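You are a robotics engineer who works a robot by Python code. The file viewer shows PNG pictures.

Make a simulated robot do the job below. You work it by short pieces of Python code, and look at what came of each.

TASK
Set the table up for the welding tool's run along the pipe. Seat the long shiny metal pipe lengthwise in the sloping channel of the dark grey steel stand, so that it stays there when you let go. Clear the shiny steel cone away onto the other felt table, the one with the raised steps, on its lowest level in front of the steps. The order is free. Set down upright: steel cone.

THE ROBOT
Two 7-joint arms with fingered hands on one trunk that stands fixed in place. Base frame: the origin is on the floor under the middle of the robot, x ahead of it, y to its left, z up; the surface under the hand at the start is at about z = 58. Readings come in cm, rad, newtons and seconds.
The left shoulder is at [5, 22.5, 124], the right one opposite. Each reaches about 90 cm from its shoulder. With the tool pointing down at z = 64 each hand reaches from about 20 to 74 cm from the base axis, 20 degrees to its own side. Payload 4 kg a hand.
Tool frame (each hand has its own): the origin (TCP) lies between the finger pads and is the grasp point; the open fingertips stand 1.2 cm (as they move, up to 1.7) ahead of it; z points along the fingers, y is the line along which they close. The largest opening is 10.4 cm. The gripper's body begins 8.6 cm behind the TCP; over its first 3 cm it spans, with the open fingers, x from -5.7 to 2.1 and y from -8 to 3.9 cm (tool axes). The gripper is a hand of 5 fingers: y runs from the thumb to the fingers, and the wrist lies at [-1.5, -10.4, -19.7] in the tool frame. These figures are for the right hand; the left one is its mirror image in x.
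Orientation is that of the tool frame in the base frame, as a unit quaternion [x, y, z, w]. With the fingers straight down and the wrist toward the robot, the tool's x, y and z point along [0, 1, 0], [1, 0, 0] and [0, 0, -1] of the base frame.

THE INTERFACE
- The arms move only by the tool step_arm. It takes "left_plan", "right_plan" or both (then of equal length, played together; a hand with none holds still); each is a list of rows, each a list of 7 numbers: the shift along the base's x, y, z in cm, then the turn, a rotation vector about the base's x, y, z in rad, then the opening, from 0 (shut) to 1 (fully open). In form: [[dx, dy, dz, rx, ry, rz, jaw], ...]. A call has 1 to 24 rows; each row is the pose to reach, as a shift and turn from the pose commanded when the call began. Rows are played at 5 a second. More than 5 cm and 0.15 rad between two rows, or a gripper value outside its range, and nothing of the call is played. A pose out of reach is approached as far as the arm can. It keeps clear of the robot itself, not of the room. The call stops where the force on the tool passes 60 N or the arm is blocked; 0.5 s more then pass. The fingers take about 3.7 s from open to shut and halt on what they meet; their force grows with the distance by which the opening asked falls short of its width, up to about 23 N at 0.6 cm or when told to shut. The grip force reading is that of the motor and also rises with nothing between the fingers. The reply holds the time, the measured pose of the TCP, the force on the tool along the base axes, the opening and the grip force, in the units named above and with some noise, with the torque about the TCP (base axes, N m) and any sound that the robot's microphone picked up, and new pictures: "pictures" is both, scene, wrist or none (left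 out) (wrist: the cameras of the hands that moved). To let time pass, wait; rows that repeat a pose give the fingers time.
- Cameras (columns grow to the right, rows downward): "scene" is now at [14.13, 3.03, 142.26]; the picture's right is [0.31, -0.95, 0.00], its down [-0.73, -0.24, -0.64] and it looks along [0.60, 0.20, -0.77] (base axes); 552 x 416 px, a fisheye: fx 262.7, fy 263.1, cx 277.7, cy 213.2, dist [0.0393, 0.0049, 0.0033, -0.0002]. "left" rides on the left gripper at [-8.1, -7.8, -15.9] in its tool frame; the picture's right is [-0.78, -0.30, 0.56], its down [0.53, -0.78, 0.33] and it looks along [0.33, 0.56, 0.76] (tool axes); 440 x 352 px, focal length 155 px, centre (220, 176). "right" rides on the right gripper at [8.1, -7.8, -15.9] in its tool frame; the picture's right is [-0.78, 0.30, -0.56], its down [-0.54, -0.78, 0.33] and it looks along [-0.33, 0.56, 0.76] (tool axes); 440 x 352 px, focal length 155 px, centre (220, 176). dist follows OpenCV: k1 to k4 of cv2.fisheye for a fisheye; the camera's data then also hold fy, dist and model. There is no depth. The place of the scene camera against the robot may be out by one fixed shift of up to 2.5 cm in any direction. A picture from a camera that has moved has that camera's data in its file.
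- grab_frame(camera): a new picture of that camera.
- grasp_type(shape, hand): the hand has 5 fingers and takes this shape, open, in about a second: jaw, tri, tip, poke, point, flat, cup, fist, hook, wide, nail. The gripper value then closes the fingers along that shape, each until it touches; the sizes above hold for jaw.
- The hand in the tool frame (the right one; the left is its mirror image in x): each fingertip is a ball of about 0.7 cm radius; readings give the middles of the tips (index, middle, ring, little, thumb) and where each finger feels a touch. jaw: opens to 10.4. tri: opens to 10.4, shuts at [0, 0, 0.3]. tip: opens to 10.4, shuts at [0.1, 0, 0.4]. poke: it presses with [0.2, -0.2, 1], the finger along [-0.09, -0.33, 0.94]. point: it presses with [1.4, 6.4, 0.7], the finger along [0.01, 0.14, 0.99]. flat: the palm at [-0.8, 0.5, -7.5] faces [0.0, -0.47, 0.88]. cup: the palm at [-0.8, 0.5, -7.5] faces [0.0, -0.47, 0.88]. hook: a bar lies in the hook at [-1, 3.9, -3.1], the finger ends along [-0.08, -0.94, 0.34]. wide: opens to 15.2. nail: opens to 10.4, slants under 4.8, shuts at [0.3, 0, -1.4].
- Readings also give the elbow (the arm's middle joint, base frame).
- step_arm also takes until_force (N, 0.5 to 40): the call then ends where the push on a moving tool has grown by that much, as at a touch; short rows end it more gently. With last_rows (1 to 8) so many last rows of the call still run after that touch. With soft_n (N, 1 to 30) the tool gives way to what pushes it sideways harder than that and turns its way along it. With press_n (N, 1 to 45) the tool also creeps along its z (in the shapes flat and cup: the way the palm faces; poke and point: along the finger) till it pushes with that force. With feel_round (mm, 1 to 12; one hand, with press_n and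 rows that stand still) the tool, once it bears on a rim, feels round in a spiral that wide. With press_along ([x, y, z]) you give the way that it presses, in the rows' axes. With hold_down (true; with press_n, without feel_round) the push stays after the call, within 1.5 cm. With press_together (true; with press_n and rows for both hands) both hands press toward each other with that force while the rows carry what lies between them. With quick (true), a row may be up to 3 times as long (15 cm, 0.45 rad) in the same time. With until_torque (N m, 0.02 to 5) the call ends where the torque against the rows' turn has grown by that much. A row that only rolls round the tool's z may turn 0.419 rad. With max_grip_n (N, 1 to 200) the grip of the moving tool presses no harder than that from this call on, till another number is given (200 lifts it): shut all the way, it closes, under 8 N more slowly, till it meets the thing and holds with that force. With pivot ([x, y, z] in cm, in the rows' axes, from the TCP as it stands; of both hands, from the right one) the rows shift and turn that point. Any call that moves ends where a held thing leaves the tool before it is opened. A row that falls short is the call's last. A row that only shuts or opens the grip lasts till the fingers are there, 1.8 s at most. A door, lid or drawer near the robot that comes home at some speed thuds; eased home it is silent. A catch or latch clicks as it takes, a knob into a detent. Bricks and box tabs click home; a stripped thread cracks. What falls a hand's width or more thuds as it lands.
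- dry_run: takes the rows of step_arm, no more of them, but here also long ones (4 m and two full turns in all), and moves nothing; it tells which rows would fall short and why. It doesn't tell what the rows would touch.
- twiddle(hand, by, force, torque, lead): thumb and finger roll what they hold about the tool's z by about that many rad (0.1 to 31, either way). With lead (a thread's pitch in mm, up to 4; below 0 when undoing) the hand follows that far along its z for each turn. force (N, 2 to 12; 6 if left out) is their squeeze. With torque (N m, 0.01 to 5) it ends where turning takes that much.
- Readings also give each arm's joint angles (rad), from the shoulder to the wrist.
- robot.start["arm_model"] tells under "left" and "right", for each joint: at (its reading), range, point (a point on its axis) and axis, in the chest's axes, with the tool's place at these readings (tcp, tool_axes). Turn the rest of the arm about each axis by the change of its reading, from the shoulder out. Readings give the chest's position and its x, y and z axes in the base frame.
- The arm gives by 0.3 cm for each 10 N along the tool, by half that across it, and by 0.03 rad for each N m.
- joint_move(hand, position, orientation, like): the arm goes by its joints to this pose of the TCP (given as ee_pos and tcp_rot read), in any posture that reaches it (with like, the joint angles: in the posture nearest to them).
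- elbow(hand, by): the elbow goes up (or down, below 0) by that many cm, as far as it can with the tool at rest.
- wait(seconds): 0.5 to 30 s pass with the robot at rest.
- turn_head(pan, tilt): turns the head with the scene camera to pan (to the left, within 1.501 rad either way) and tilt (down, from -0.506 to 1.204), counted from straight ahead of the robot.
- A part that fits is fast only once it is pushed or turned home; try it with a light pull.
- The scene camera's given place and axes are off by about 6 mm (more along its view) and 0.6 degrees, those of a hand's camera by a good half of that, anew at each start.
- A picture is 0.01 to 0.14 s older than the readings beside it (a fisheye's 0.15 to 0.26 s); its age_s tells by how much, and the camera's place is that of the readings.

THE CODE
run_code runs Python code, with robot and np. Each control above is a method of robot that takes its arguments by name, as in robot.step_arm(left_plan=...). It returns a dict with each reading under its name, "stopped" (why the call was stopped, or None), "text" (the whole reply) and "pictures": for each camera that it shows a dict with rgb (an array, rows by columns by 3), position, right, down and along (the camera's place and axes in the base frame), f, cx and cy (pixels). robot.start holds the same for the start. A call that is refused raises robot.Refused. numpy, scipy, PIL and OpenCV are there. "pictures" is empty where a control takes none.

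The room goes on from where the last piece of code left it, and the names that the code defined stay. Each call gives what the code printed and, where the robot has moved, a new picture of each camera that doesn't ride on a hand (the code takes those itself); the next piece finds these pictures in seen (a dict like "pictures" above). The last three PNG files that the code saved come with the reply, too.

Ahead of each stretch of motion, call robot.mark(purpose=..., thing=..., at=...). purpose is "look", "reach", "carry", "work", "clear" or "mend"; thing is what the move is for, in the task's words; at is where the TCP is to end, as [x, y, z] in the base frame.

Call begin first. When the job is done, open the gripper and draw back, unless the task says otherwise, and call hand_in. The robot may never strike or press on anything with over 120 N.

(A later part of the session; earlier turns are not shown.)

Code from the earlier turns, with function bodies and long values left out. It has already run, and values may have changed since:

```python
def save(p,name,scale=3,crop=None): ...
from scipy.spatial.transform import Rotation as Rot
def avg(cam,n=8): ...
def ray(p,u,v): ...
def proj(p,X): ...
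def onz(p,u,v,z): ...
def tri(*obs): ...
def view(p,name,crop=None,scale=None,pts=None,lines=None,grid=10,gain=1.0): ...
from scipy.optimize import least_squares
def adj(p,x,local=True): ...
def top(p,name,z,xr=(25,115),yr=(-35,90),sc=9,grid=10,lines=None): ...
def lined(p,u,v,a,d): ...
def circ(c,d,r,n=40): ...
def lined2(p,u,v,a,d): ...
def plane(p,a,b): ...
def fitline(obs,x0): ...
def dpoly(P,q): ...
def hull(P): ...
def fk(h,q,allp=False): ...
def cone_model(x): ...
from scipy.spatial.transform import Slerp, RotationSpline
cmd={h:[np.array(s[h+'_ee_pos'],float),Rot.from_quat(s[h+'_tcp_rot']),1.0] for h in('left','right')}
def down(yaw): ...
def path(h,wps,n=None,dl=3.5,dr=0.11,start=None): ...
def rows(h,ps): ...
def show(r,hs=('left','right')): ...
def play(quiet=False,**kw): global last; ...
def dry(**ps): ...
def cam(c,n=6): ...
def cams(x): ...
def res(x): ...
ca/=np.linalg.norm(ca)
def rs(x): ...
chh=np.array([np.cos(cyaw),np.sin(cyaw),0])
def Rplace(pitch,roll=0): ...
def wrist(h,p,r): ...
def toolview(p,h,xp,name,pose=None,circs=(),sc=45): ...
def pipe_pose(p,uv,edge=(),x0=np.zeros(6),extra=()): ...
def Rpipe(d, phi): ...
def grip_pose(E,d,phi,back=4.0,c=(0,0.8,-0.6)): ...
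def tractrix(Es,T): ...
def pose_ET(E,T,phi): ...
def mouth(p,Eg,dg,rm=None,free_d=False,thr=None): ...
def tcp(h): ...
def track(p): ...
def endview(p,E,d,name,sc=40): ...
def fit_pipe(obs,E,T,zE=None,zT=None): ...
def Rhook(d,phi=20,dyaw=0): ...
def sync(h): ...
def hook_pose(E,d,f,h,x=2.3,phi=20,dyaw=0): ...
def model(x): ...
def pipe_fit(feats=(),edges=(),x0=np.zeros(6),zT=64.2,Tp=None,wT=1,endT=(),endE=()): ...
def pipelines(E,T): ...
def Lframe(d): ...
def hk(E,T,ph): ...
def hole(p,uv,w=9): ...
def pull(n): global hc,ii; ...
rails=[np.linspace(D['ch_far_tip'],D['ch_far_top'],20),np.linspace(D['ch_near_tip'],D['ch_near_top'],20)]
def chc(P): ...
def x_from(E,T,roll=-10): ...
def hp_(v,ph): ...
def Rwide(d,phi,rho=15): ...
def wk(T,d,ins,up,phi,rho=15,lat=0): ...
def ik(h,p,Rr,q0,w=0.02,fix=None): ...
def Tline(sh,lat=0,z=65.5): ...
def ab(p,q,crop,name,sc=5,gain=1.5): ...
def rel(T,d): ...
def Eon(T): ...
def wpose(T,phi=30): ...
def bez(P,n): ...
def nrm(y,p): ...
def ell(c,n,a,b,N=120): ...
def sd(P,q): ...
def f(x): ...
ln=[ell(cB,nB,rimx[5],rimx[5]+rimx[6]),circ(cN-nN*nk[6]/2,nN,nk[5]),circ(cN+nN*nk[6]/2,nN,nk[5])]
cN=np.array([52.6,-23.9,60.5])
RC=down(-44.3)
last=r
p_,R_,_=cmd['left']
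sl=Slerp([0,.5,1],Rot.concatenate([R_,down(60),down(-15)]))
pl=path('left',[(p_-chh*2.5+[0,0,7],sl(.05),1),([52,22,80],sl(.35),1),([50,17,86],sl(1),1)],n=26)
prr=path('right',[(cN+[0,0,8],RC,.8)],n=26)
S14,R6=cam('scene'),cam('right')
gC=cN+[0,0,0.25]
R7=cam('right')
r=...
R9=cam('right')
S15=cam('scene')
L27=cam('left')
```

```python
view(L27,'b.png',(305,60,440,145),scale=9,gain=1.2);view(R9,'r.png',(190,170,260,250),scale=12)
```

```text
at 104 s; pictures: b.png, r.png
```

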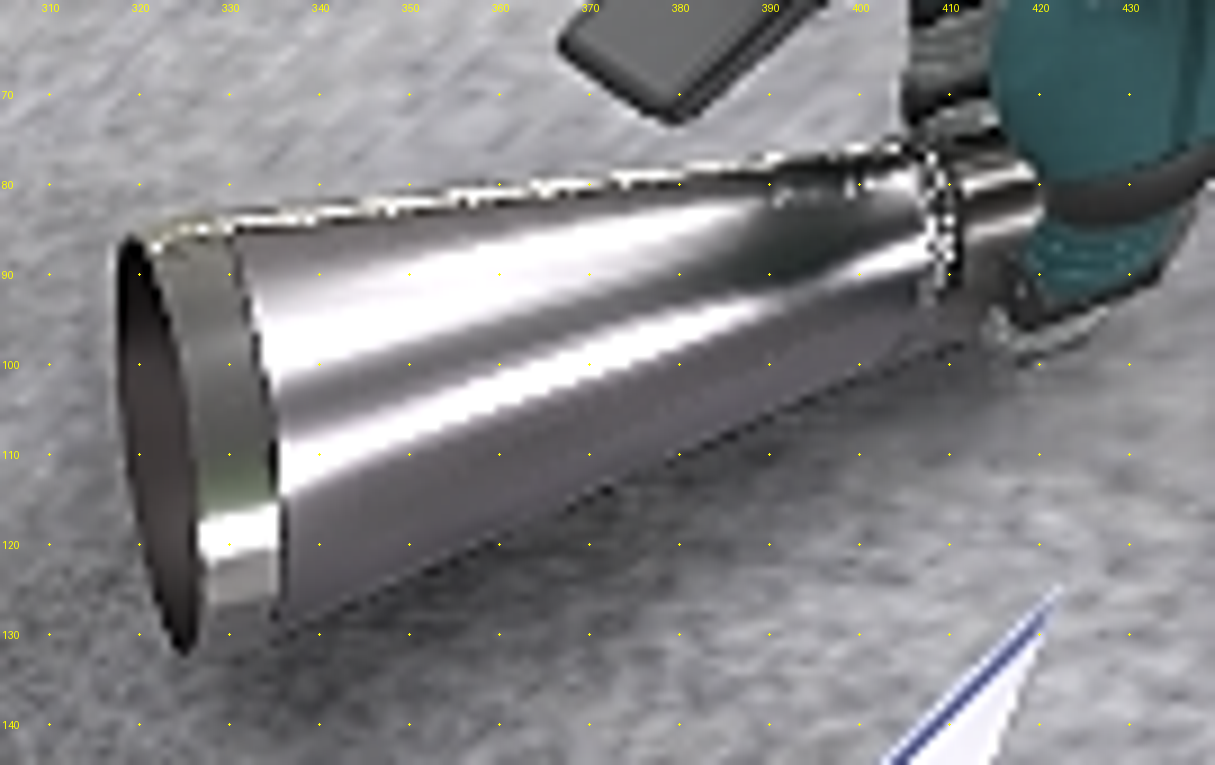

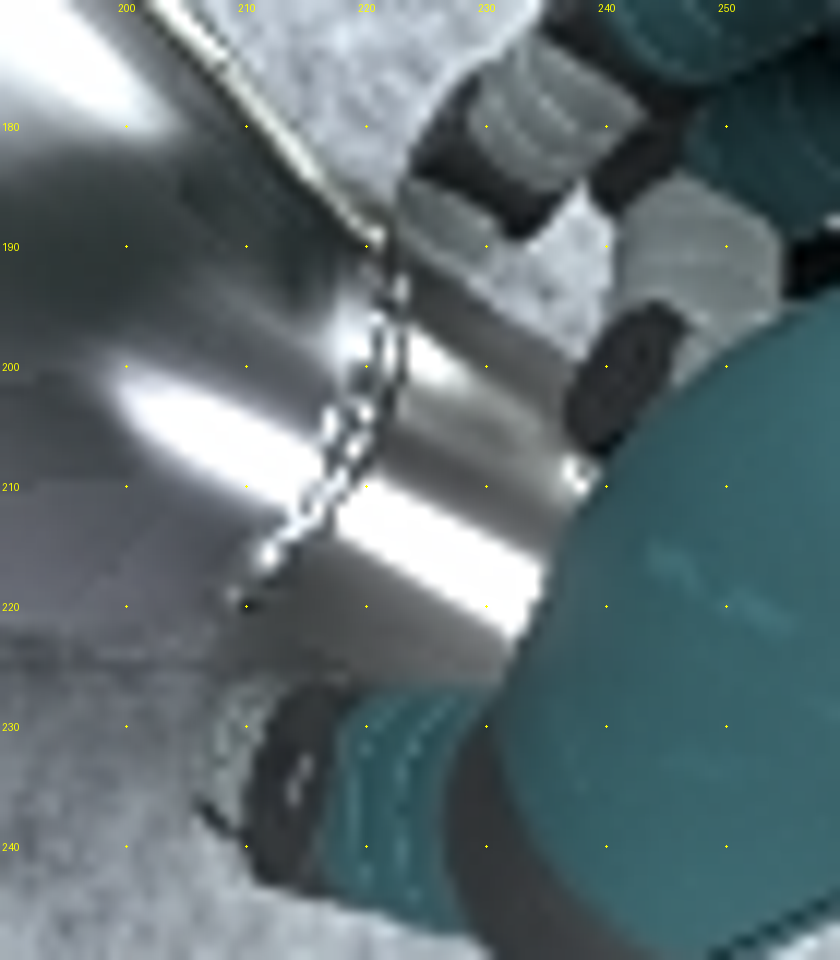

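```python
def cone_lines(c,Rr):
    t=np.linspace(0,2*np.pi,80)
    return [c+Rr.apply(np.c_[np.full(80,x),a*np.cos(t),b*np.sin(t)]) for x,a,b in((16.6,6.3,4.6),(1.9,2.25,2.25),(-1.9,2.2,2.2))]
def cone_fit(obs,c0,e0,prior=None):
    def un(z):return c0+z[:3],Rot.from_euler('ZYX',np.radians(e0)+z[3:]*.1)
    def f(z):
        Ls=cone_lines(*un(z));r=[]
        for p,ids,E in obs:
            P=hull(np.vstack([proj(p,Ls[i]) for i in ids]));w=np.linalg.norm(p['position']-Ls[ids[0]].mean(0))/p['f']/.2
            r+=[sd(P,q)*w for q in E]
        return r+(list(z[3:]*prior) if prior is not None else [])
    o=least_squares(f,np.zeros(6));c,Rr=un(o.x);print('neck',c,'ypr',Rr.as_euler('ZYX',degrees=True),'axis',Rr.apply([-1,0,0]),'base',c+Rr.apply([16.6,0,0]),'rms',np.sqrt(np.mean(o.fun**2)),[round(l[:,2].min(),2) for l in cone_lines(c,Rr)]);return c,Rr
c1,Rc1=cone_fit([(L27,(0,),[(319,85.5),(317.3,97),(319.5,118),(325,132.3),(326.8,121),(325,100)]),(L27,(1,),[(409,84),(408.5,91)]),(L27,(0,1),[(360,117.5),(395,102)]),
(R9,(1,),[(222,193),(220,204),(215.5,211.5),(209.5,219)]),(R9,(0,),[(2,94),(40,70),(70,55),(92,50),(110,58)]),(R9,(1,2),[(232,196.5)]),(R9,(0,1),[(195,224.5),(120,218)]),(S15,(0,),[(350,272),(362,261.3),(369,256)])],cN,[55,-8,0])
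P,Rt=tcp('right');print(Rt.inv().apply(c1-P),[Rc1.inv().apply(P+Rt.apply(t)-c1) for t in last['right_touch'] if t])
```

```text
neck [ 52.06 -23.82  60.6 ] ypr [50.48 -8.19 -3.26] axis [-0.63 -0.76 -0.14] base [ 62.51 -11.15  62.96] rms 0.9634456705870499 [np.float64(58.41), np.float64(58.64), np.float64(58.15)]
[-0.34 -0.53  0.2 ] [array([ 0.38, -2.38, -0.37]), array([ 0.44,  2.14, -0.01])]
at 104 s; pictures: none, as the robot has not moved
```

```python
P,Rt=tcp('right');H0=P+Rt.apply([0.1,-0.43,0.32]);hC=nrm(np.radians(50.5),0);Ra=16.84
th0=np.arcsin((H0[2]-58.1)/Ra);C0=H0+hC*Ra*np.cos(th0);C0[2]=58.1
offR=cmd['right'][0]-H0
def arc(th):
    u=np.clip((th-th0)/np.radians(50),0,1);back=4*(3*u*u-2*u**3)
    rad=Ra+0.35*np.clip((th-th0)/np.radians(70),0,1)
    return (C0-hC*back+rad*(-hC*np.cos(th)+np.array([0,0,np.sin(th)]))+offR,RC,0.0)
fin=arc(np.radians(105.9));print(fin[0])
robot.mark(purpose='carry',thing='shiny steel cone',at=list(map(float,fin[0])))
u=np.arange(1,11)/10;u=.7*u+.3*u*u
r=play(right=[arc(th0+v*(np.radians(55)-th0)) for v in u])
R10,L28=cam('right'),cam('left');view(R10,'r.png',grid=20,scale=2.5);view(L28,'b.png',(270,0,440,160),scale=6)
```

```text
[ 63.66 -10.49  74.9 ]
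t 106.4 stopped: None
   right_ee_pos: [54.32, -21.58, 72.44]
   right_tcp_rot: [0.921, 0.389, -0.002, 0.0]
   right_wrist_force: [0.9, -0.4, -1.8]
   right_ft_torque: [-0.11, -0.05, -0.06]
   right_grip_width: 3.22
   right_finger_force: 22.8
   right_shape: tip
   right_fingertips: [[-0.08, 2.3, 0.4], [-0.89, -0.23, -5.87], [-2.52, -0.39, -6.5], [-3.68, -0.5, -7.0], [0.2, -3.02, 0.32]]
   right_touch: [[0.01, 1.95, 0.39], -, -, -, [0.14, -2.57, 0.36]]
   right_joint angles: [0.3, 0.274, -0.555, 1.511, -0.236, -1.452, 1.304]
   right_elbow: [16.58, -30.86, 91.86]
   right joints allow a turn about the tool's z of: [2.269, -4.014]
at 106 s; pictures: scene, r.png, b.png
```

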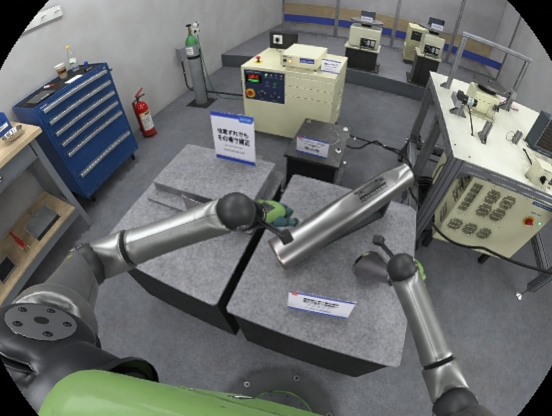

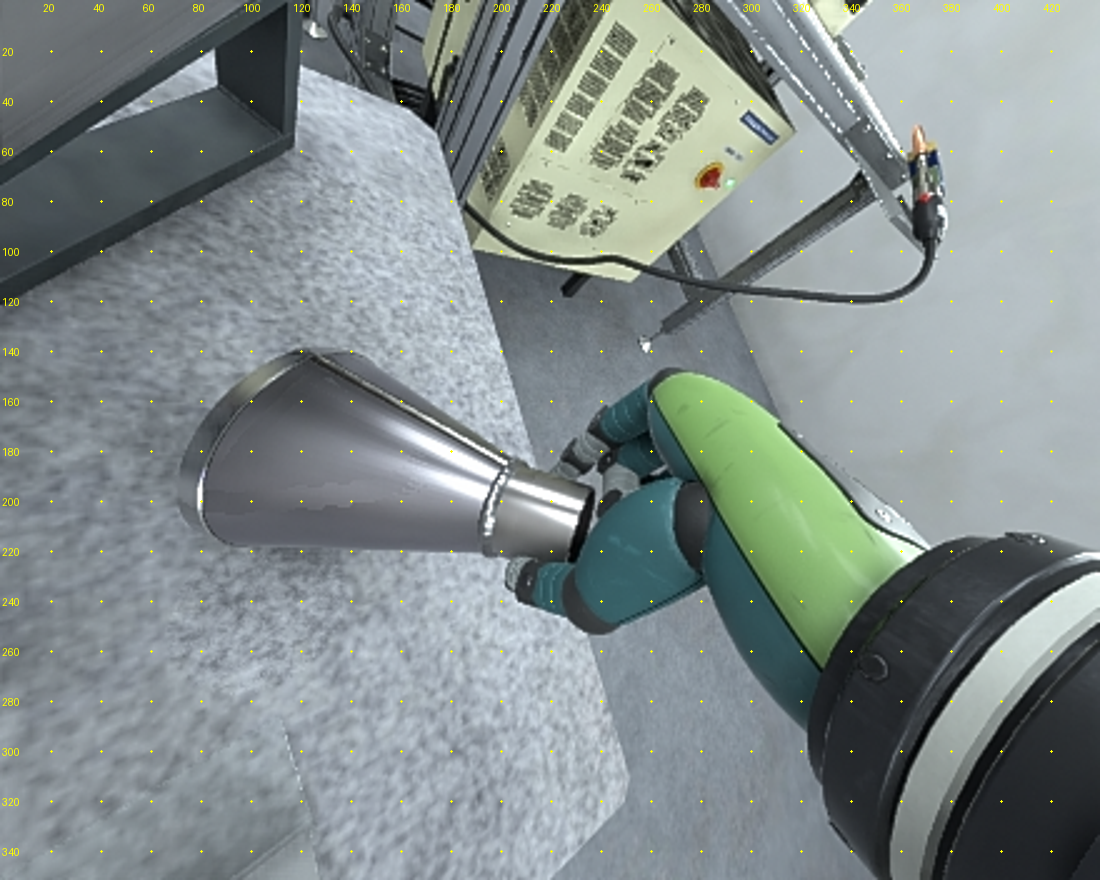

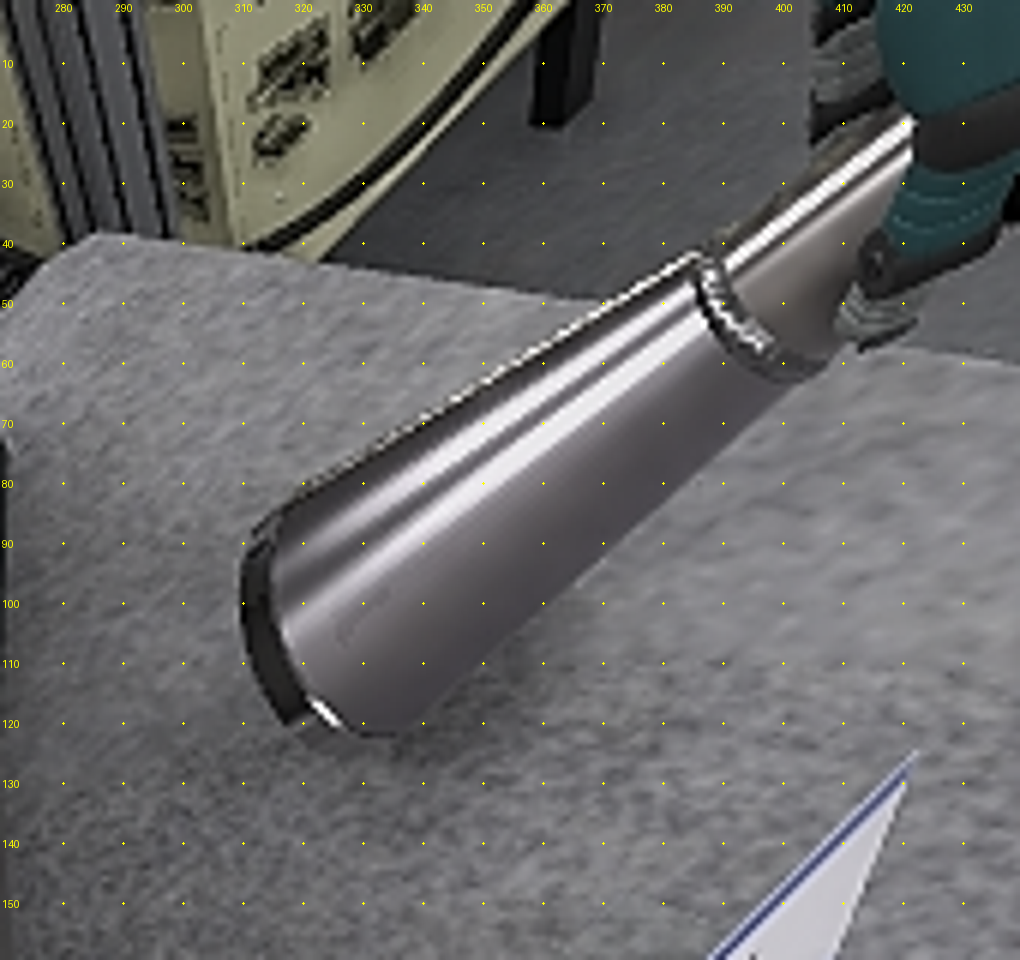

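```python
P,Rt=tcp('right')
c2,Rc2=cone_fit([(L28,(0,),[(312,87),(309.3,98),(312,111),(317.5,120)]),(L28,(1,),[(387.5,46),(391,53),(397,58)]),(L28,(0,1),[(365,97),(390,74),(340,69.5),(370,50.5)]),
(R10,(1,),[(202,187),(196.5,198),(194,212)]),(R10,(0,),[(118,139.5),(95,152),(78,172),(70.5,195),(76,211)]),(R10,(1,2),[(222,189),(212,221.5)]),(R10,(2,),[(231,204),(227,217)]),(R10,(0,1),[(110,218),(170,219.5),(160,150),(190,173)])],P+[-.3,0,-.2],[45,39,0])
H1=P+Rt.apply([0.07,-0.31,0.37]);hl=Rc2.inv().apply(H1-c2);print(hl)
Ls=cone_lines(c2,Rc2);C1=Ls[0][Ls[0][:,2].argmin()];print(C1,c2+Rc2.apply([16.6,0,-4.6]),C0-hC*4)
view(R10,'r.png',(50,120,260,240),lines=Ls,scale=5);view(L28,'b.png',(290,0,440,140),lines=Ls,scale=5)
```

```text
neck [ 54.51 -21.51  72.37] ypr [42.38 40.69 -9.66] axis [-0.56 -0.51  0.65] base [ 63.81 -13.03  61.55] rms 1.3729952651203727 [np.float64(58.02), np.float64(69.43), np.float64(71.94)]
[ 0.09  0.44 -0.25]
[ 61.17 -14.64  58.02] [ 62.14 -15.59  58.11] [ 60.49 -13.79  58.1 ]
at 106 s; pictures: r.png, b.png
```

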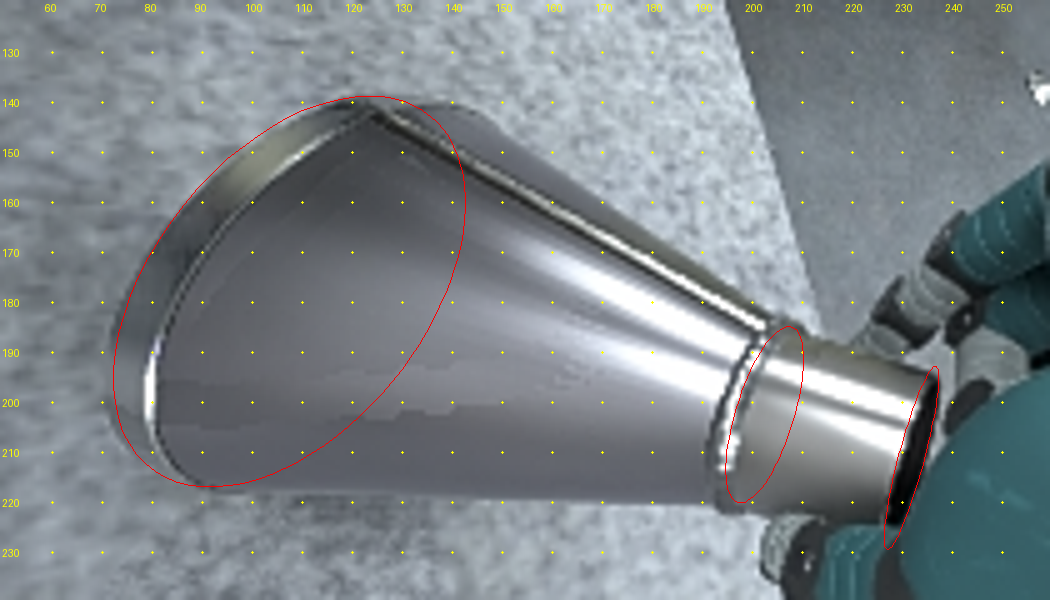

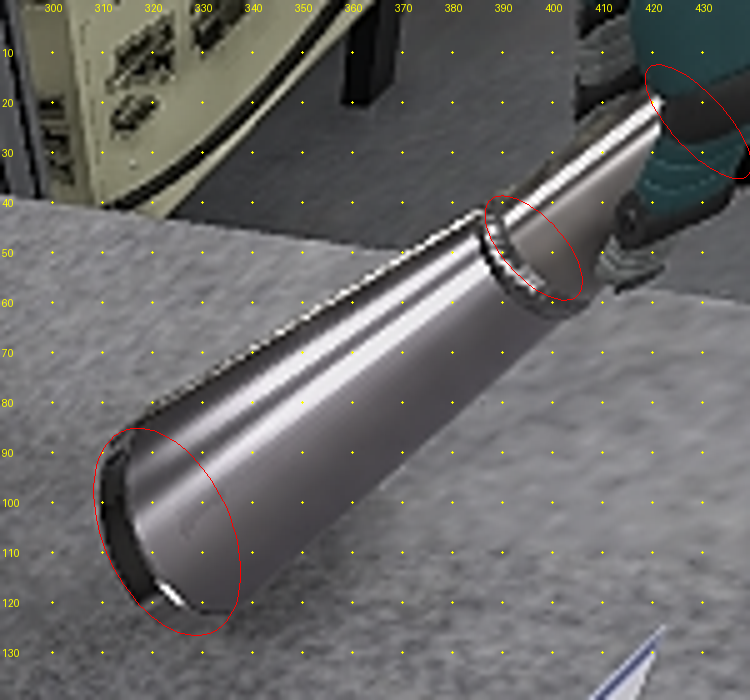

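```python
C1=np.array([61.4,-14.8,58.1]);v=C1-H1;hC=np.array([v[0],v[1],0]);hC/=np.linalg.norm(hC);Ra=np.linalg.norm(v);th1=np.arcsin(-v[2]/Ra);offR=cmd['right'][0]-H1;print(Ra,np.degrees(th1))
def arc(th,ex): return (C1+(Ra+ex)*(-hC*np.cos(th)+np.array([0,0,np.sin(th)]))+offR,RC,0.0)
u=np.arange(1,13)/12;u=.6*u+.4*(3*u**2-2*u**3)
ps=[arc(th1+w*(np.radians(105.3)-th1),.35*min(1,2*w)) for w in u]
robot.mark(purpose='carry',thing='shiny steel cone',at=list(map(float,ps[-1][0]-[0,0,.5])))
r=play(right=ps)
p_=cmd['right'][0]
R11,L29=cam('right'),cam('left');view(R11,'r.png',(50,120,290,280),scale=4);view(L29,'b.png',(260,0,400,140),scale=6)
```

```text
17.0362744887029 55.08762873893474
t 109.1 stopped: None
   right_ee_pos: [65.4, -11.95, 75.22]
   right_tcp_rot: [0.921, 0.39, -0.001, -0.001]
   right_wrist_force: [0.6, 0.7, -1.1]
   right_ft_torque: [-0.02, 0.01, -0.02]
   right_grip_width: 3.22
   right_finger_force: 22.6
   right_shape: tip
   right_fingertips: [[0.04, 2.29, 0.43], [-0.89, -0.23, -5.87], [-2.52, -0.39, -6.5], [-3.68, -0.5, -7.0], [0.06, -3.12, 0.3]]
   right_touch: [[-0.01, 1.97, 0.41], -, -, -, [0.09, -2.53, 0.27]]
   right_joint angles: [0.649, -0.017, -0.59, 0.991, -0.291, -1.382, 1.328]
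   right_elbow: [27.16, -20.6, 97.11]
   right joints allow a turn about the tool's z of: [0.698, -2.269]
at 109 s; pictures: scene, r.png, b.png
```

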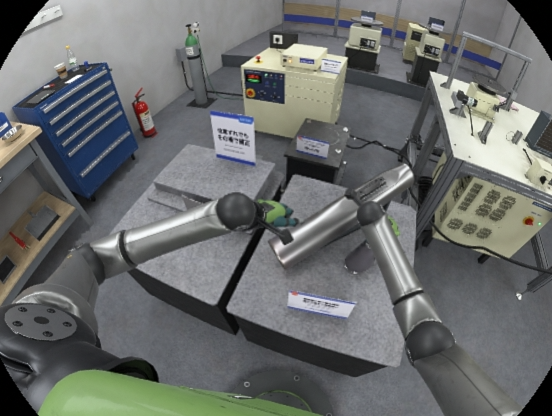

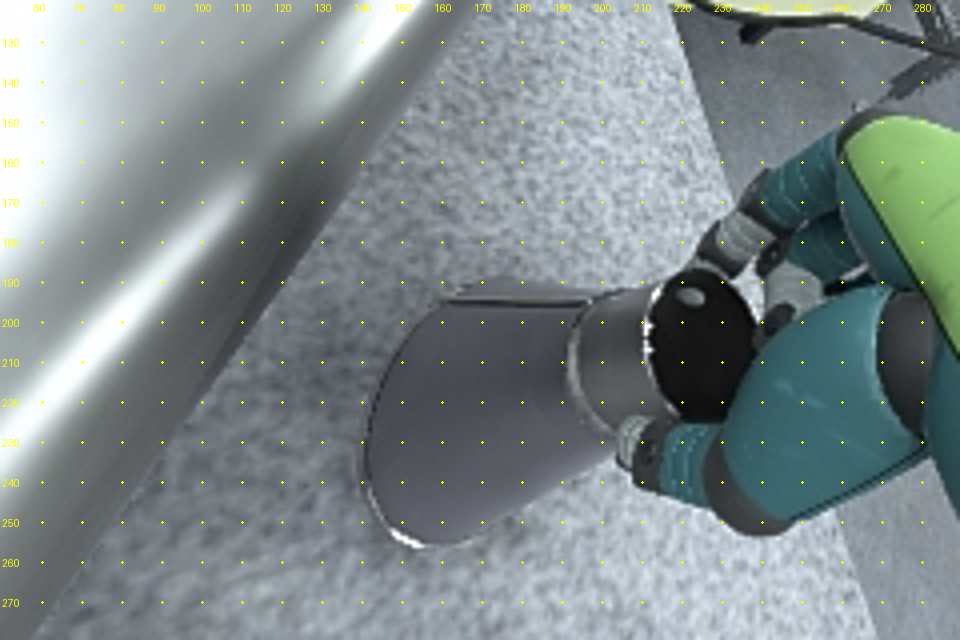

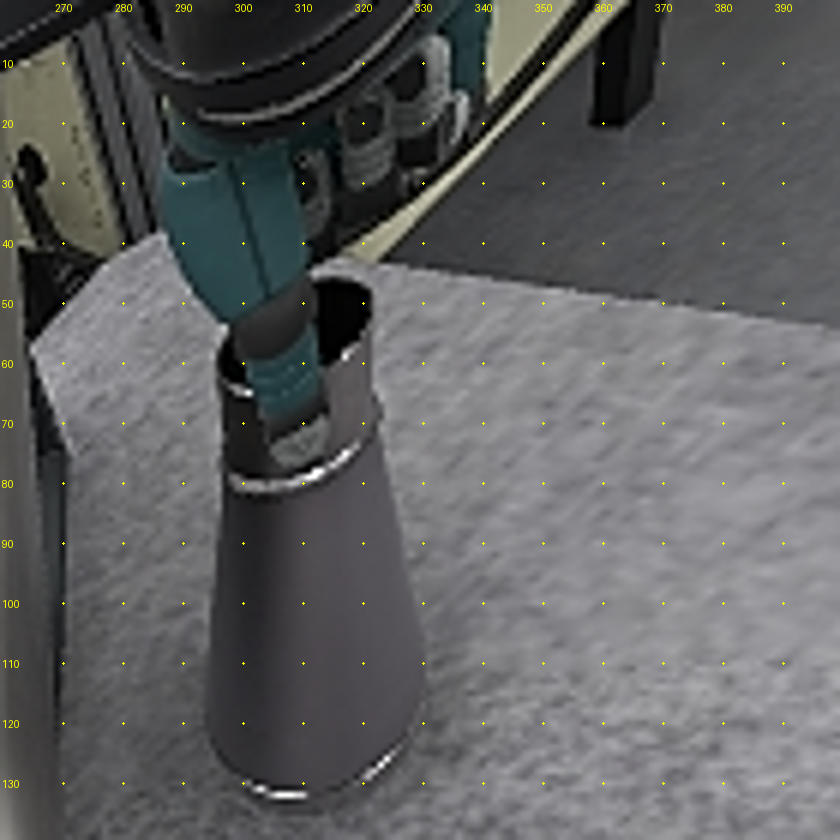

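```python
r=play(right=[(p_-[0,0,z],RC,0.0) for z in(.2,.4,.6)],until_force=2)
R11,L29,S16=cam('right'),cam('left'),cam('scene')
P,Rt=tcp('right');H=P+Rt.apply([0.04,-0.28,0.34]);cU=np.array([H[0],H[1],74.7]);RU=Rot.from_euler('ZYX',[48,90,0],degrees=True);print(H)
Ls=cone_lines(cU,RU)
view(R11,'r.png',(100,150,290,280),scale=4,lines=Ls);view(L29,'b.png',(270,20,370,145),scale=6,lines=Ls);view(S16,'a.png',(320,210,420,300),scale=6,lines=Ls)
```

```text
t 110.1 stopped: stopped in row 3 (right hand): the force on the tool changed by as much as was asked; the commanded pose now lies on the row's line, as far along as the tool got
   right_ee_pos: [65.17, -12.0, 75.22]
   right_tcp_rot: [0.921, 0.39, -0.001, -0.001]
   right_wrist_force: [0.5, 1.3, -1.9]
   right_ft_torque: [-0.07, -0.01, 0.05]
   right_grip_width: 3.22
   right_finger_force: 23.7
   right_shape: tip
   right_fingertips: [[0.04, 2.29, 0.43], [-0.89, -0.23, -5.87], [-2.52, -0.39, -6.5], [-3.68, -0.5, -7.0], [0.06, -3.12, 0.3]]
   right_touch: [[-0.08, 1.83, 0.34], -, -, -, [0.0, -2.57, 0.38]]
   right_joint angles: [0.648, -0.016, -0.588, 0.997, -0.293, -1.386, 1.328]
   right_elbow: [27.28, -20.89, 97.03]
   right joints allow a turn about the tool's z of: [0.698, -2.269]
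   stopped in row 3 (right hand): the force on the tool changed by as much as was asked; the commanded pose now lies on the row's line, as far along as the tool got
[ 65.   -11.78  74.88]
at 110 s; pictures: scene, r.png, b.png, a.png
```

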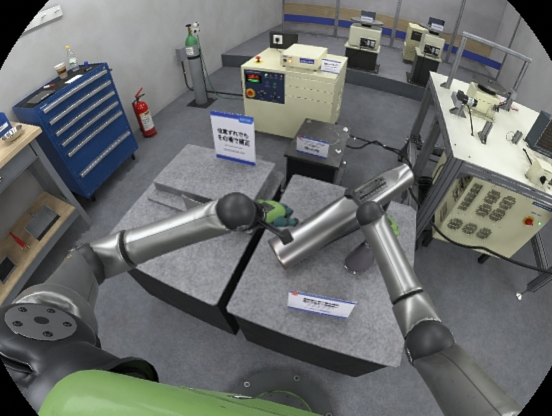

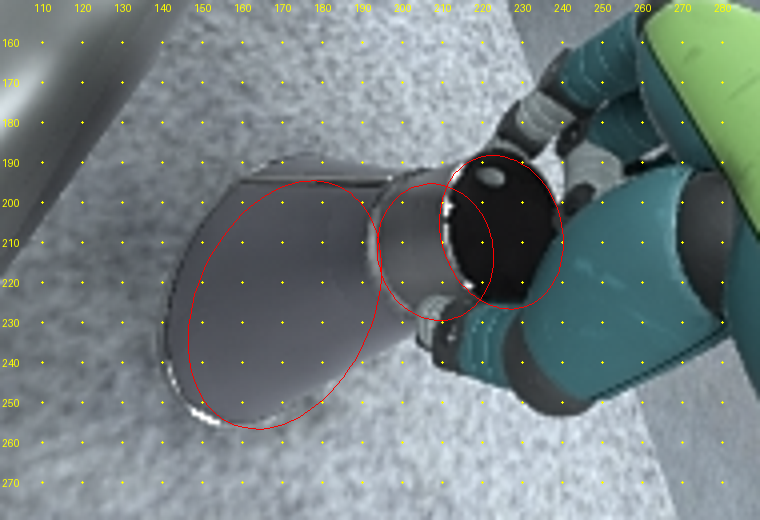

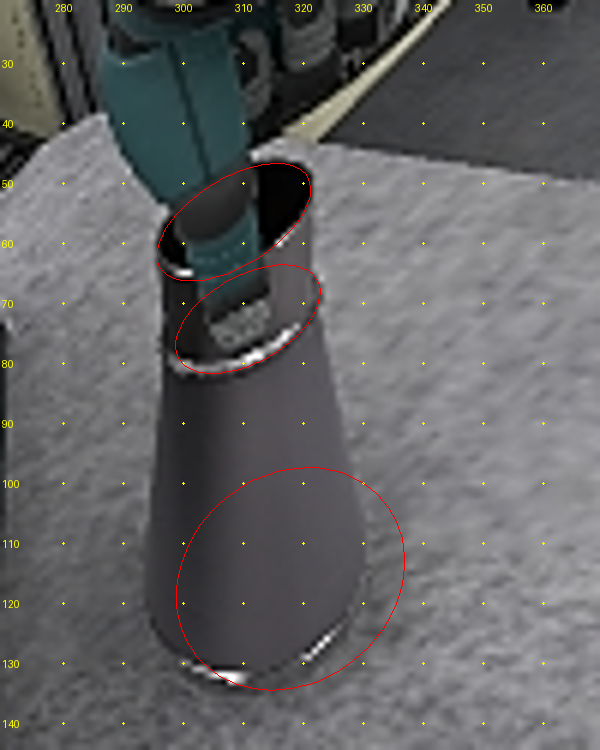

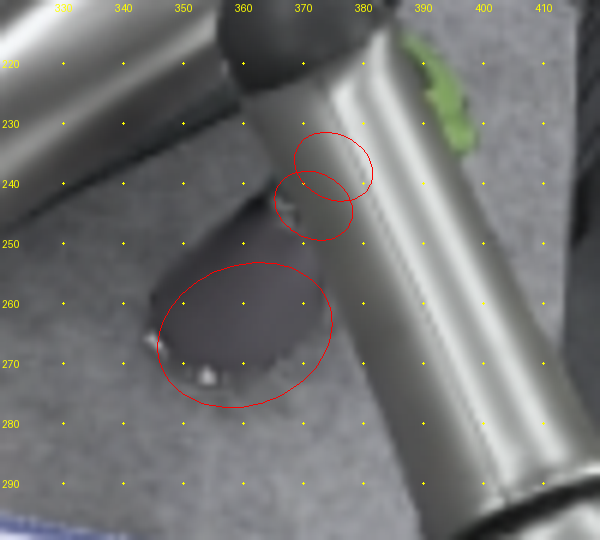

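```python
p_=cmd['right'][0];e_=p_+hC*1.25+[0,0,-.45]
r=play(right=[(p_+hC*.5+[0,0,-.1],RC,0.0),(p_+hC*1.0+[0,0,-.3],RC,0.0),(e_,RC,0.0)]);
robot.mark(purpose='clear',thing='shiny steel cone',at=[50,-36,86])
r=play(right=[(e_,RC,0.5),(e_+[0,0,.3],RC,0.72)])
R12,L30=cam('right'),cam('left')
cU=np.array([65,-11.78,74.7])+hC*1.25;Ls=cone_lines(cU,RU)
view(R12,'r.png',(100,150,290,280),scale=5,lines=Ls);view(L30,'b.png',(270,20,370,145),scale=7,lines=Ls)
```

```text
t 111.0 stopped: None
   right_ee_pos: [66.03, -11.27, 74.86]
   right_tcp_rot: [0.921, 0.39, -0.001, 0.0]
   right_wrist_force: [0.3, 2.5, 1.6]
   right_ft_torque: [0.0, 0.03, 0.01]
   right_grip_width: 3.22
   right_finger_force: 23.0
   right_shape: tip
   right_fingertips: [[0.04, 2.29, 0.43], [-0.89, -0.23, -5.87], [-2.52, -0.39, -6.5], [-3.68, -0.5, -7.0], [0.06, -3.12, 0.3]]
   right_touch: [[0.08, 1.89, 0.42], -, -, -, [-0.04, -2.62, 0.29]]
   right_joint angles: [0.695, -0.019, -0.651, 0.925, -0.246, -1.365, 1.372]
   right_elbow: [28.59, -20.63, 97.96]
   right joints allow a turn about the tool's z of: [0.524, -2.094]
t 113.5 stopped: None
   right_ee_pos: [66.0, -11.27, 74.9]
   right_tcp_rot: [0.921, 0.389, 0.0, -0.001]
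   right_wrist_force: [0.4, -0.6, -0.2]
   right_ft_torque: [0.03, -0.03, -0.01]
   right_grip_width: 7.71
   right_finger_force: 0.1
   right_shape: tip
   right_fingertips: [[-0.01, 4.35, 0.43], [-0.88, -0.49, -4.72], [-2.54, -0.7, -5.67], [-3.73, -0.77, -6.31], [-0.01, -4.57, 0.25]]
   right_joint angles: [0.693, -0.017, -0.649, 0.929, -0.246, -1.367, 1.372]
   right_elbow: [28.4, -20.99, 98.37]
   right joints allow a turn about the tool's z of: [0.524, -2.094]
at 114 s; pictures: scene, r.png, b.png
```

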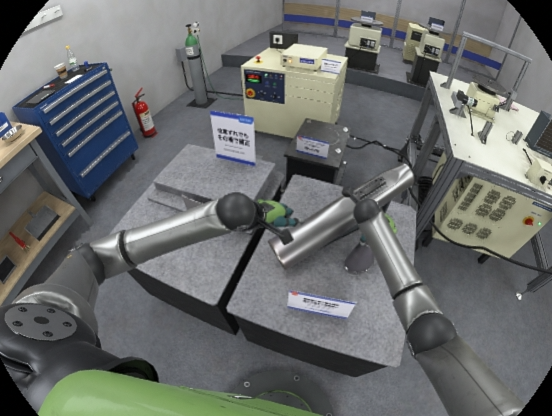

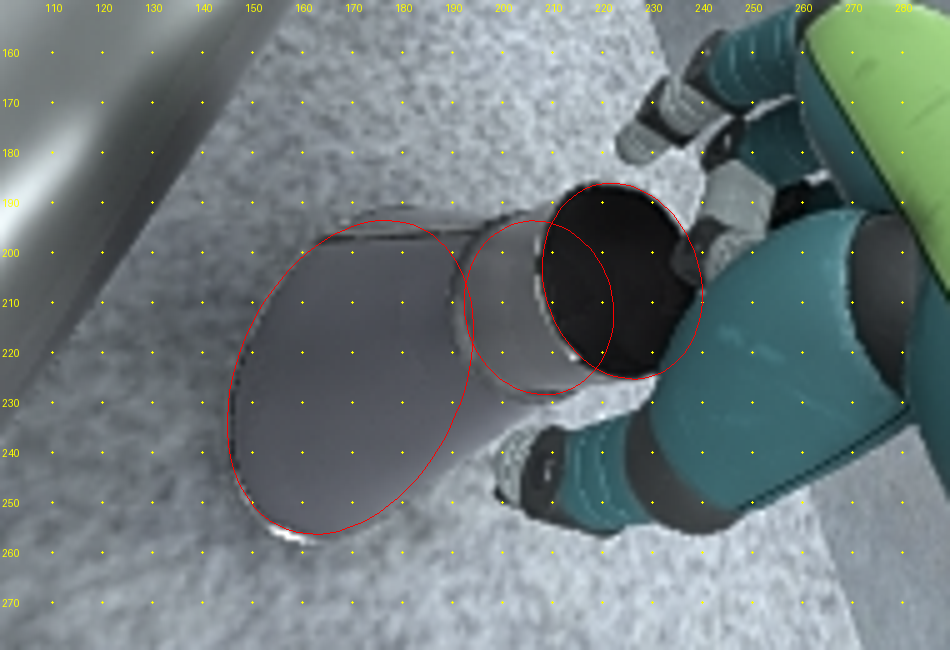

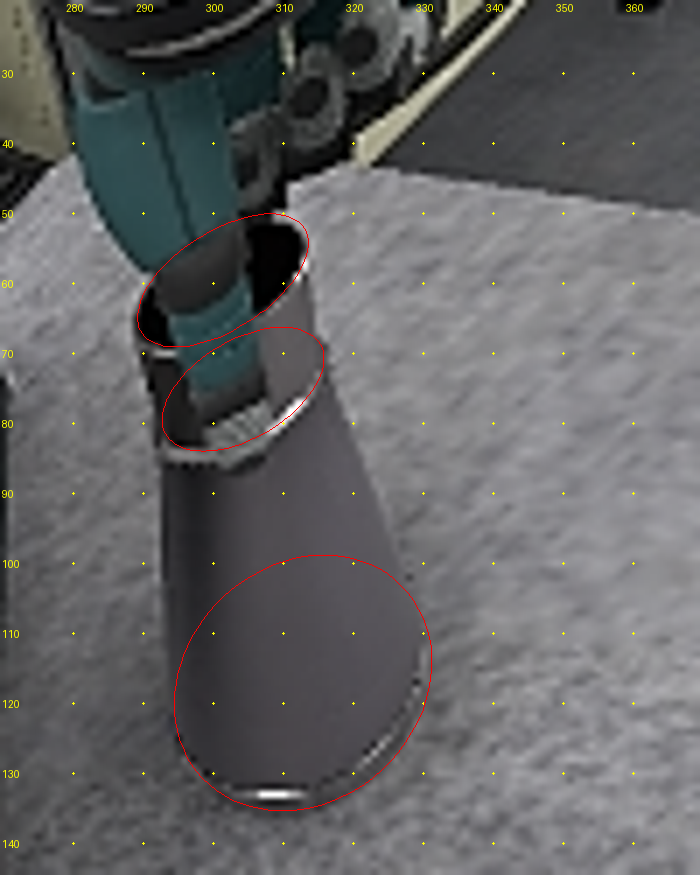

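```python
cU=np.array([65.95,-10.9,74.7]);RL=down(-35);gL=cU-RL.apply([0.2,0,0.35])
p_=cmd['right'][0]
r=play(right=path('right',[(p_+[0,0,4],RC,.85),(p_+[-5,-8,9],down(-33),1),([46,-38,87],down(-10),1)]),quiet=True);print(r['stopped'],r['right_ee_pos'])
robot.mark(purpose='reach',thing='shiny steel cone',at=list(map(float,gL)))
r=robot.grasp_type(shape='tri',hand='left');last=r;print(r['left_fingertips']);sync('left')
ps=path('left',[(gL+[-3,5,9],down(-31),.85),(gL+[0,0,5],RL,.78)],dl=3.2);r=dry(left=ps+[(gL,RL,.75)])
if 'every row' in r['text']:
    r=play(left=ps)
    L31=cam('left');view(L31,'b.png',(130,110,350,290),lines=cone_lines(cU,RU))
```

```text
None [46.07, -38.06, 86.94]
[[-0.78, 5.51, 0.39], [0.89, 5.81, 0.43], [2.49, -0.57, -5.31], [3.62, -0.81, -5.8], [-0.45, -5.65, 0.24]]
sync [-0.07  0.02  0.09] [0.006, -0.011, 0.004]
every row is in reach
left fingertips at the last pose, as now bent (base frame): [[69.9, -14.8, 74.6], [71.1, -13.6, 74.6], [66.8, -8.6, 80.3], [67.3, -7.5, 80.8], [61.0, -8.2, 74.7]]
t 120.1 stopped: None
   left_ee_pos: [65.74, -10.89, 80.06]
   left_tcp_rot: [0.886, 0.464, -0.001, -0.002]
   left_wrist_force: [0.5, 0.1, -0.5]
   left_ft_torque: [0.03, -0.02, 0.0]
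   left_grip_width: 8.18
   left_finger_force: 0.1
   left_shape: tri
   left_fingertips: [[-0.75, 4.63, 0.34], [0.85, 4.66, 0.41], [2.51, -0.7, -5.43], [3.69, -0.77, -6.21], [-0.03, -4.77, 0.35]]
   left_joint angles: [0.972, -0.066, -1.15, 0.813, 0.689, -0.827, 0.25]
   left_elbow: [34.26, 18.29, 105.05]
   left joints allow a turn about the tool's z of: [0.524, -0.873]
at 120 s; pictures: scene, b.png
```

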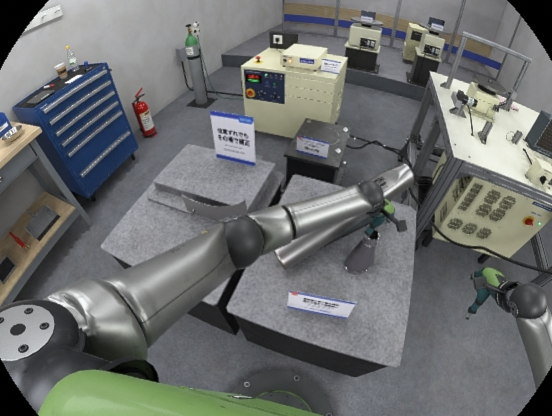

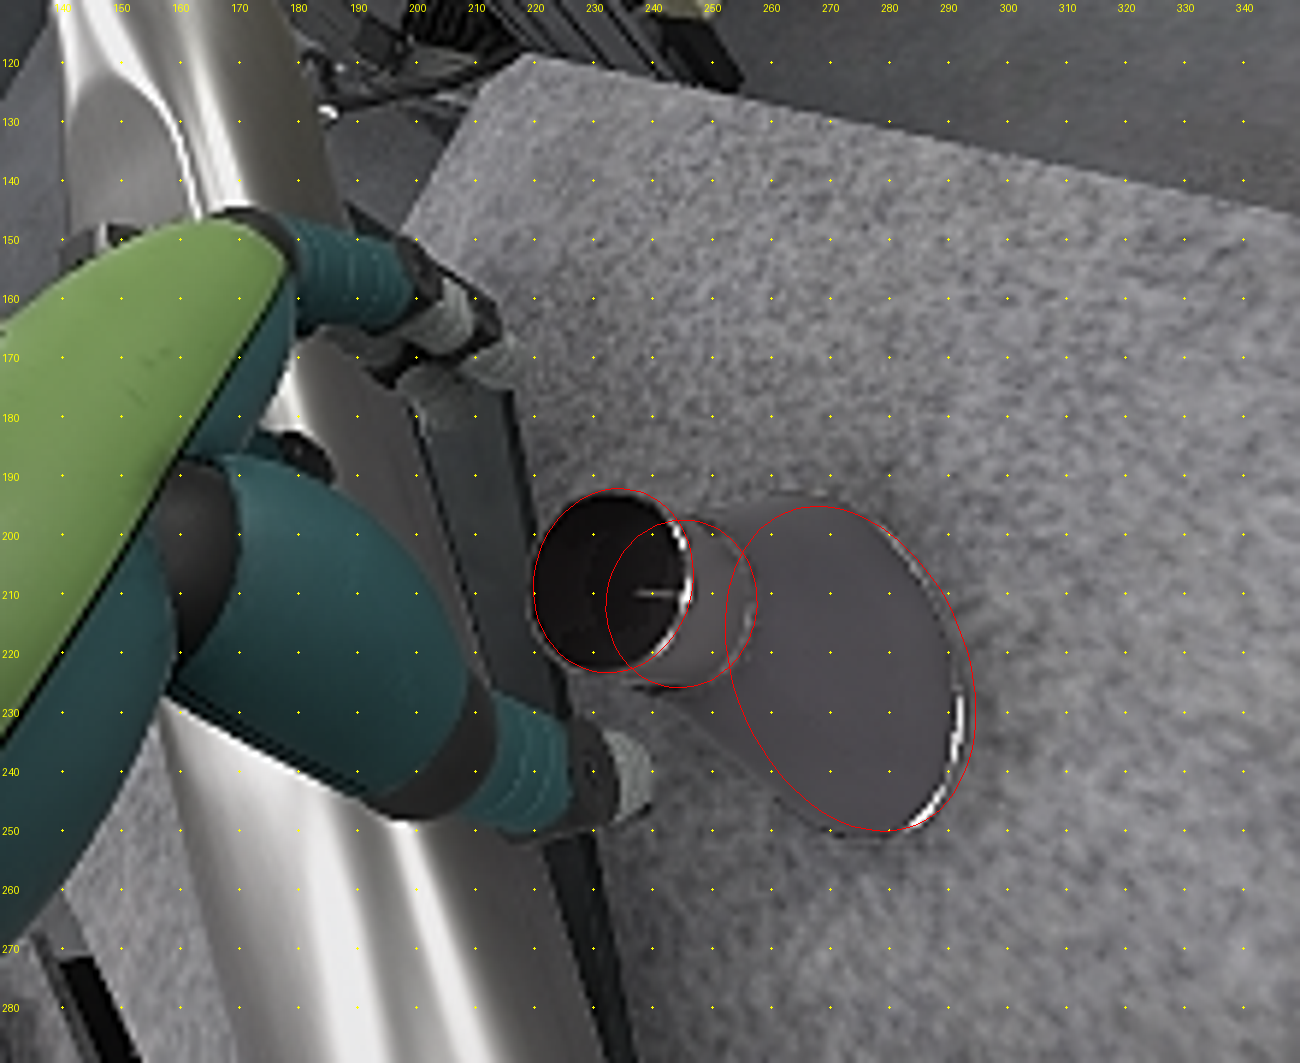

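```python
gL=cU-RL.apply([0.0,-0.2,0.35])+[0,0,-.3]
r=play(left=path('left',[(gL,RL,.68)],n=4),quiet=True);print(r['stopped'],r['left_wrist_force'],r.get('left_touch'),r['left_ee_pos'])
r=play(left=[(gL,RL,0.0)]*2)
L32=cam('left')
robot.mark(purpose='carry',thing='shiny steel cone',at=[50,54,float(gL[2])])
r=play(left=[(gL+[0,0,z],RL,0.0) for z in(.4,1.1,2,3)])
L33=cam('left');ab(L32,L33,(170,150,330,280),'b.png',4,1.4)
```

```text
None [0.0, -0.4, 0.7] None [66.04, -10.87, 74.99]
t 125.7 stopped: None
   left_ee_pos: [65.97, -10.81, 74.84]
   left_tcp_rot: [0.886, 0.464, 0.0, -0.001]
   left_wrist_force: [1.1, 0.9, 0.1]
   left_mean force: [0.12, -0.03, -0.07]
   left_ft_torque: [0.01, -0.01, 0.02]
   left_grip_width: 3.58
   left_finger_force: 22.9
   left_shape: tri
   left_fingertips: [[-0.89, 2.45, 0.43], [0.94, 2.49, 0.38], [2.59, -0.7, -6.2], [3.57, -0.83, -6.66], [0.01, -2.77, 0.3]]
   left_touch: [[-0.74, 2.08, 0.49], [0.9, 2.03, 0.33], -, -, [-0.16, -2.38, 0.27]]
   left_joint angles: [1.005, -0.129, -1.365, 0.585, 0.883, -0.621, 0.222]
   left_elbow: [34.56, 16.16, 105.88]
   left joints allow a turn about the tool's z of: [0.0, -0.698]
t 127.0 stopped: None
   left_ee_pos: [66.08, -11.07, 77.61]
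   left_tcp_rot: [0.886, 0.463, 0.0, -0.001]
   left_wrist_force: [0.8, -0.2, -4.4]
   left_ft_torque: [0.02, -0.01, 0.03]
   left_grip_width: 3.48
   left_finger_force: 22.7
   left_shape: tri
   left_fingertips: [[-0.89, 2.45, 0.43], [0.94, 2.49, 0.38], [2.46, -0.54, -6.48], [3.75, -0.63, -7.08], [-0.05, -2.82, 0.17]]
   left_touch: [[-0.75, 2.11, 0.42], [0.83, 2.06, 0.38], -, -, [-0.01, -2.39, 0.31]]
   left_joint angles: [1.063, -0.077, -1.44, 0.707, 0.909, -0.674, 0.321]
   left_elbow: [35.54, 17.78, 107.41]
   left joints allow a turn about the tool's z of: [0.175, -0.873]
at 127 s; pictures: scene, b.png
```

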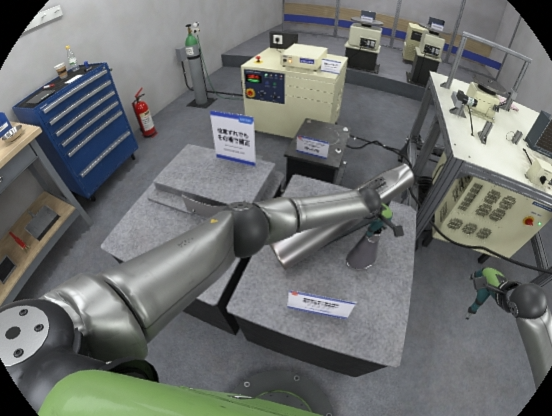

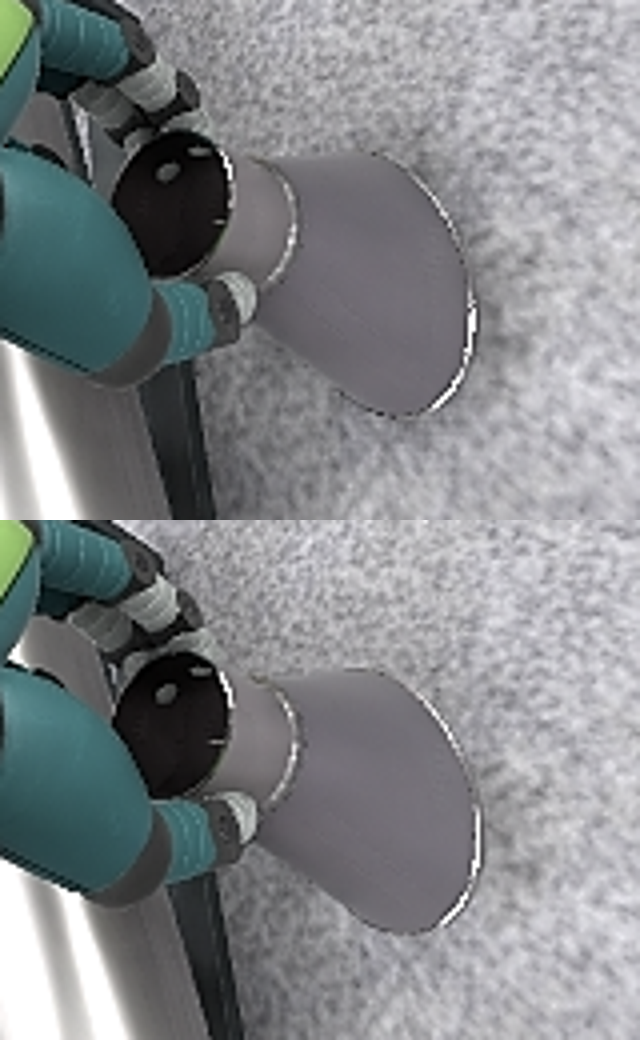

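```python
dst=np.array([50.5,56,gL[2]]);RD=down(20)
robot.mark(purpose='carry',thing='shiny steel cone',at=list(map(float,dst)))
ps=path('left',[([63.5,-9.5,87],down(-33),0),([57,-1,92],down(-26),0),([50.5,18,92],down(-10),0),([49.5,38,89],down(7),0),(dst+[0,-3,7.5],down(18),0),(dst+[0,0,1.8],RD,0)],dl=2.7)
print(len(ps));r=dry(left=ps[::2]+[(dst-[0,0,1],RD,0)])
if 'every row' in r['text']:
    r=play(left=ps)
    if r['stopped'] is None:
        L34=cam('left')
        r=play(left=[(dst+[0,0,z],RD,0.0) for z in(1.4,1.0,.7,.4,.2,0,-.2,-.4,-.6)],until_force=4.5)
        L35=cam('left');ab(L34,L35,(170,150,330,280),'b.png',4,1.4)
```

```text
32
every row is in reach
left fingertips at the last pose, as now bent (base frame): [[53.2, 56.1, 73.3], [52.6, 57.8, 73.3], [49.2, 58.2, 80.2], [48.7, 59.3, 80.7], [47.9, 55.0, 73.4]]
t 134.4 stopped: None
   left_ee_pos: [50.5, 56.03, 76.53]
   left_tcp_rot: [0.571, 0.821, 0.001, 0.002]
   left_wrist_force: [-0.7, 0.2, -3.7]
   left_ft_torque: [-0.01, 0.0, -0.04]
   left_grip_width: 3.4
   left_finger_force: 23.5
   left_shape: tri
   left_fingertips: [[-0.95, 2.48, 0.47], [0.76, 2.5, 0.34], [2.45, -0.35, -6.56], [3.75, -0.63, -7.08], [0.01, -2.87, 0.28]]
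   left_touch: [[-0.78, 2.09, 0.45], [0.65, 2.14, 0.42], -, -, [-0.14, -2.42, 0.35]]
   left_joint angles: [0.752, 1.281, -1.377, 1.4, 0.735, -0.457, 1.051]
   left_elbow: [13.57, 55.29, 115.66]
   left joints allow a turn about the tool's z of: [0.175, -2.443]
t 136.5 stopped: stopped in row 8 (left hand): the force on the tool changed by as much as was asked; the commanded pose now lies on the row's line, as far along as the tool got
   left_ee_pos: [50.62, 56.12, 74.86]
   left_tcp_rot: [0.571, 0.821, 0.001, 0.001]
   left_wrist_force: [0.3, 1.1, -0.7]
   left_ft_torque: [-0.06, 0.07, -0.02]
   left_grip_width: 3.41
   left_finger_force: 22.8
   left_shape: tri
   left_fingertips: [[-0.92, 2.42, 0.39], [1.02, 2.42, 0.36], [2.45, -0.35, -6.56], [3.75, -0.63, -7.08], [0.01, -2.87, 0.28]]
   left_touch: [[-0.75, 1.99, 0.42], [0.86, 2.05, 0.39], -, -, [-0.11, -2.4, 0.26]]
   left_joint angles: [0.733, 1.25, -1.375, 1.351, 0.721, -0.433, 1.056]
   left_elbow: [14.0, 55.1, 114.7]
   left joints allow a turn about the tool's z of: [0.175, -2.269]
   stopped in row 8 (left hand): the force on the tool changed by as much as was asked; the commanded pose now lies on the row's line, as far along as the tool got
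at 136 s; pictures: scene, b.png
```

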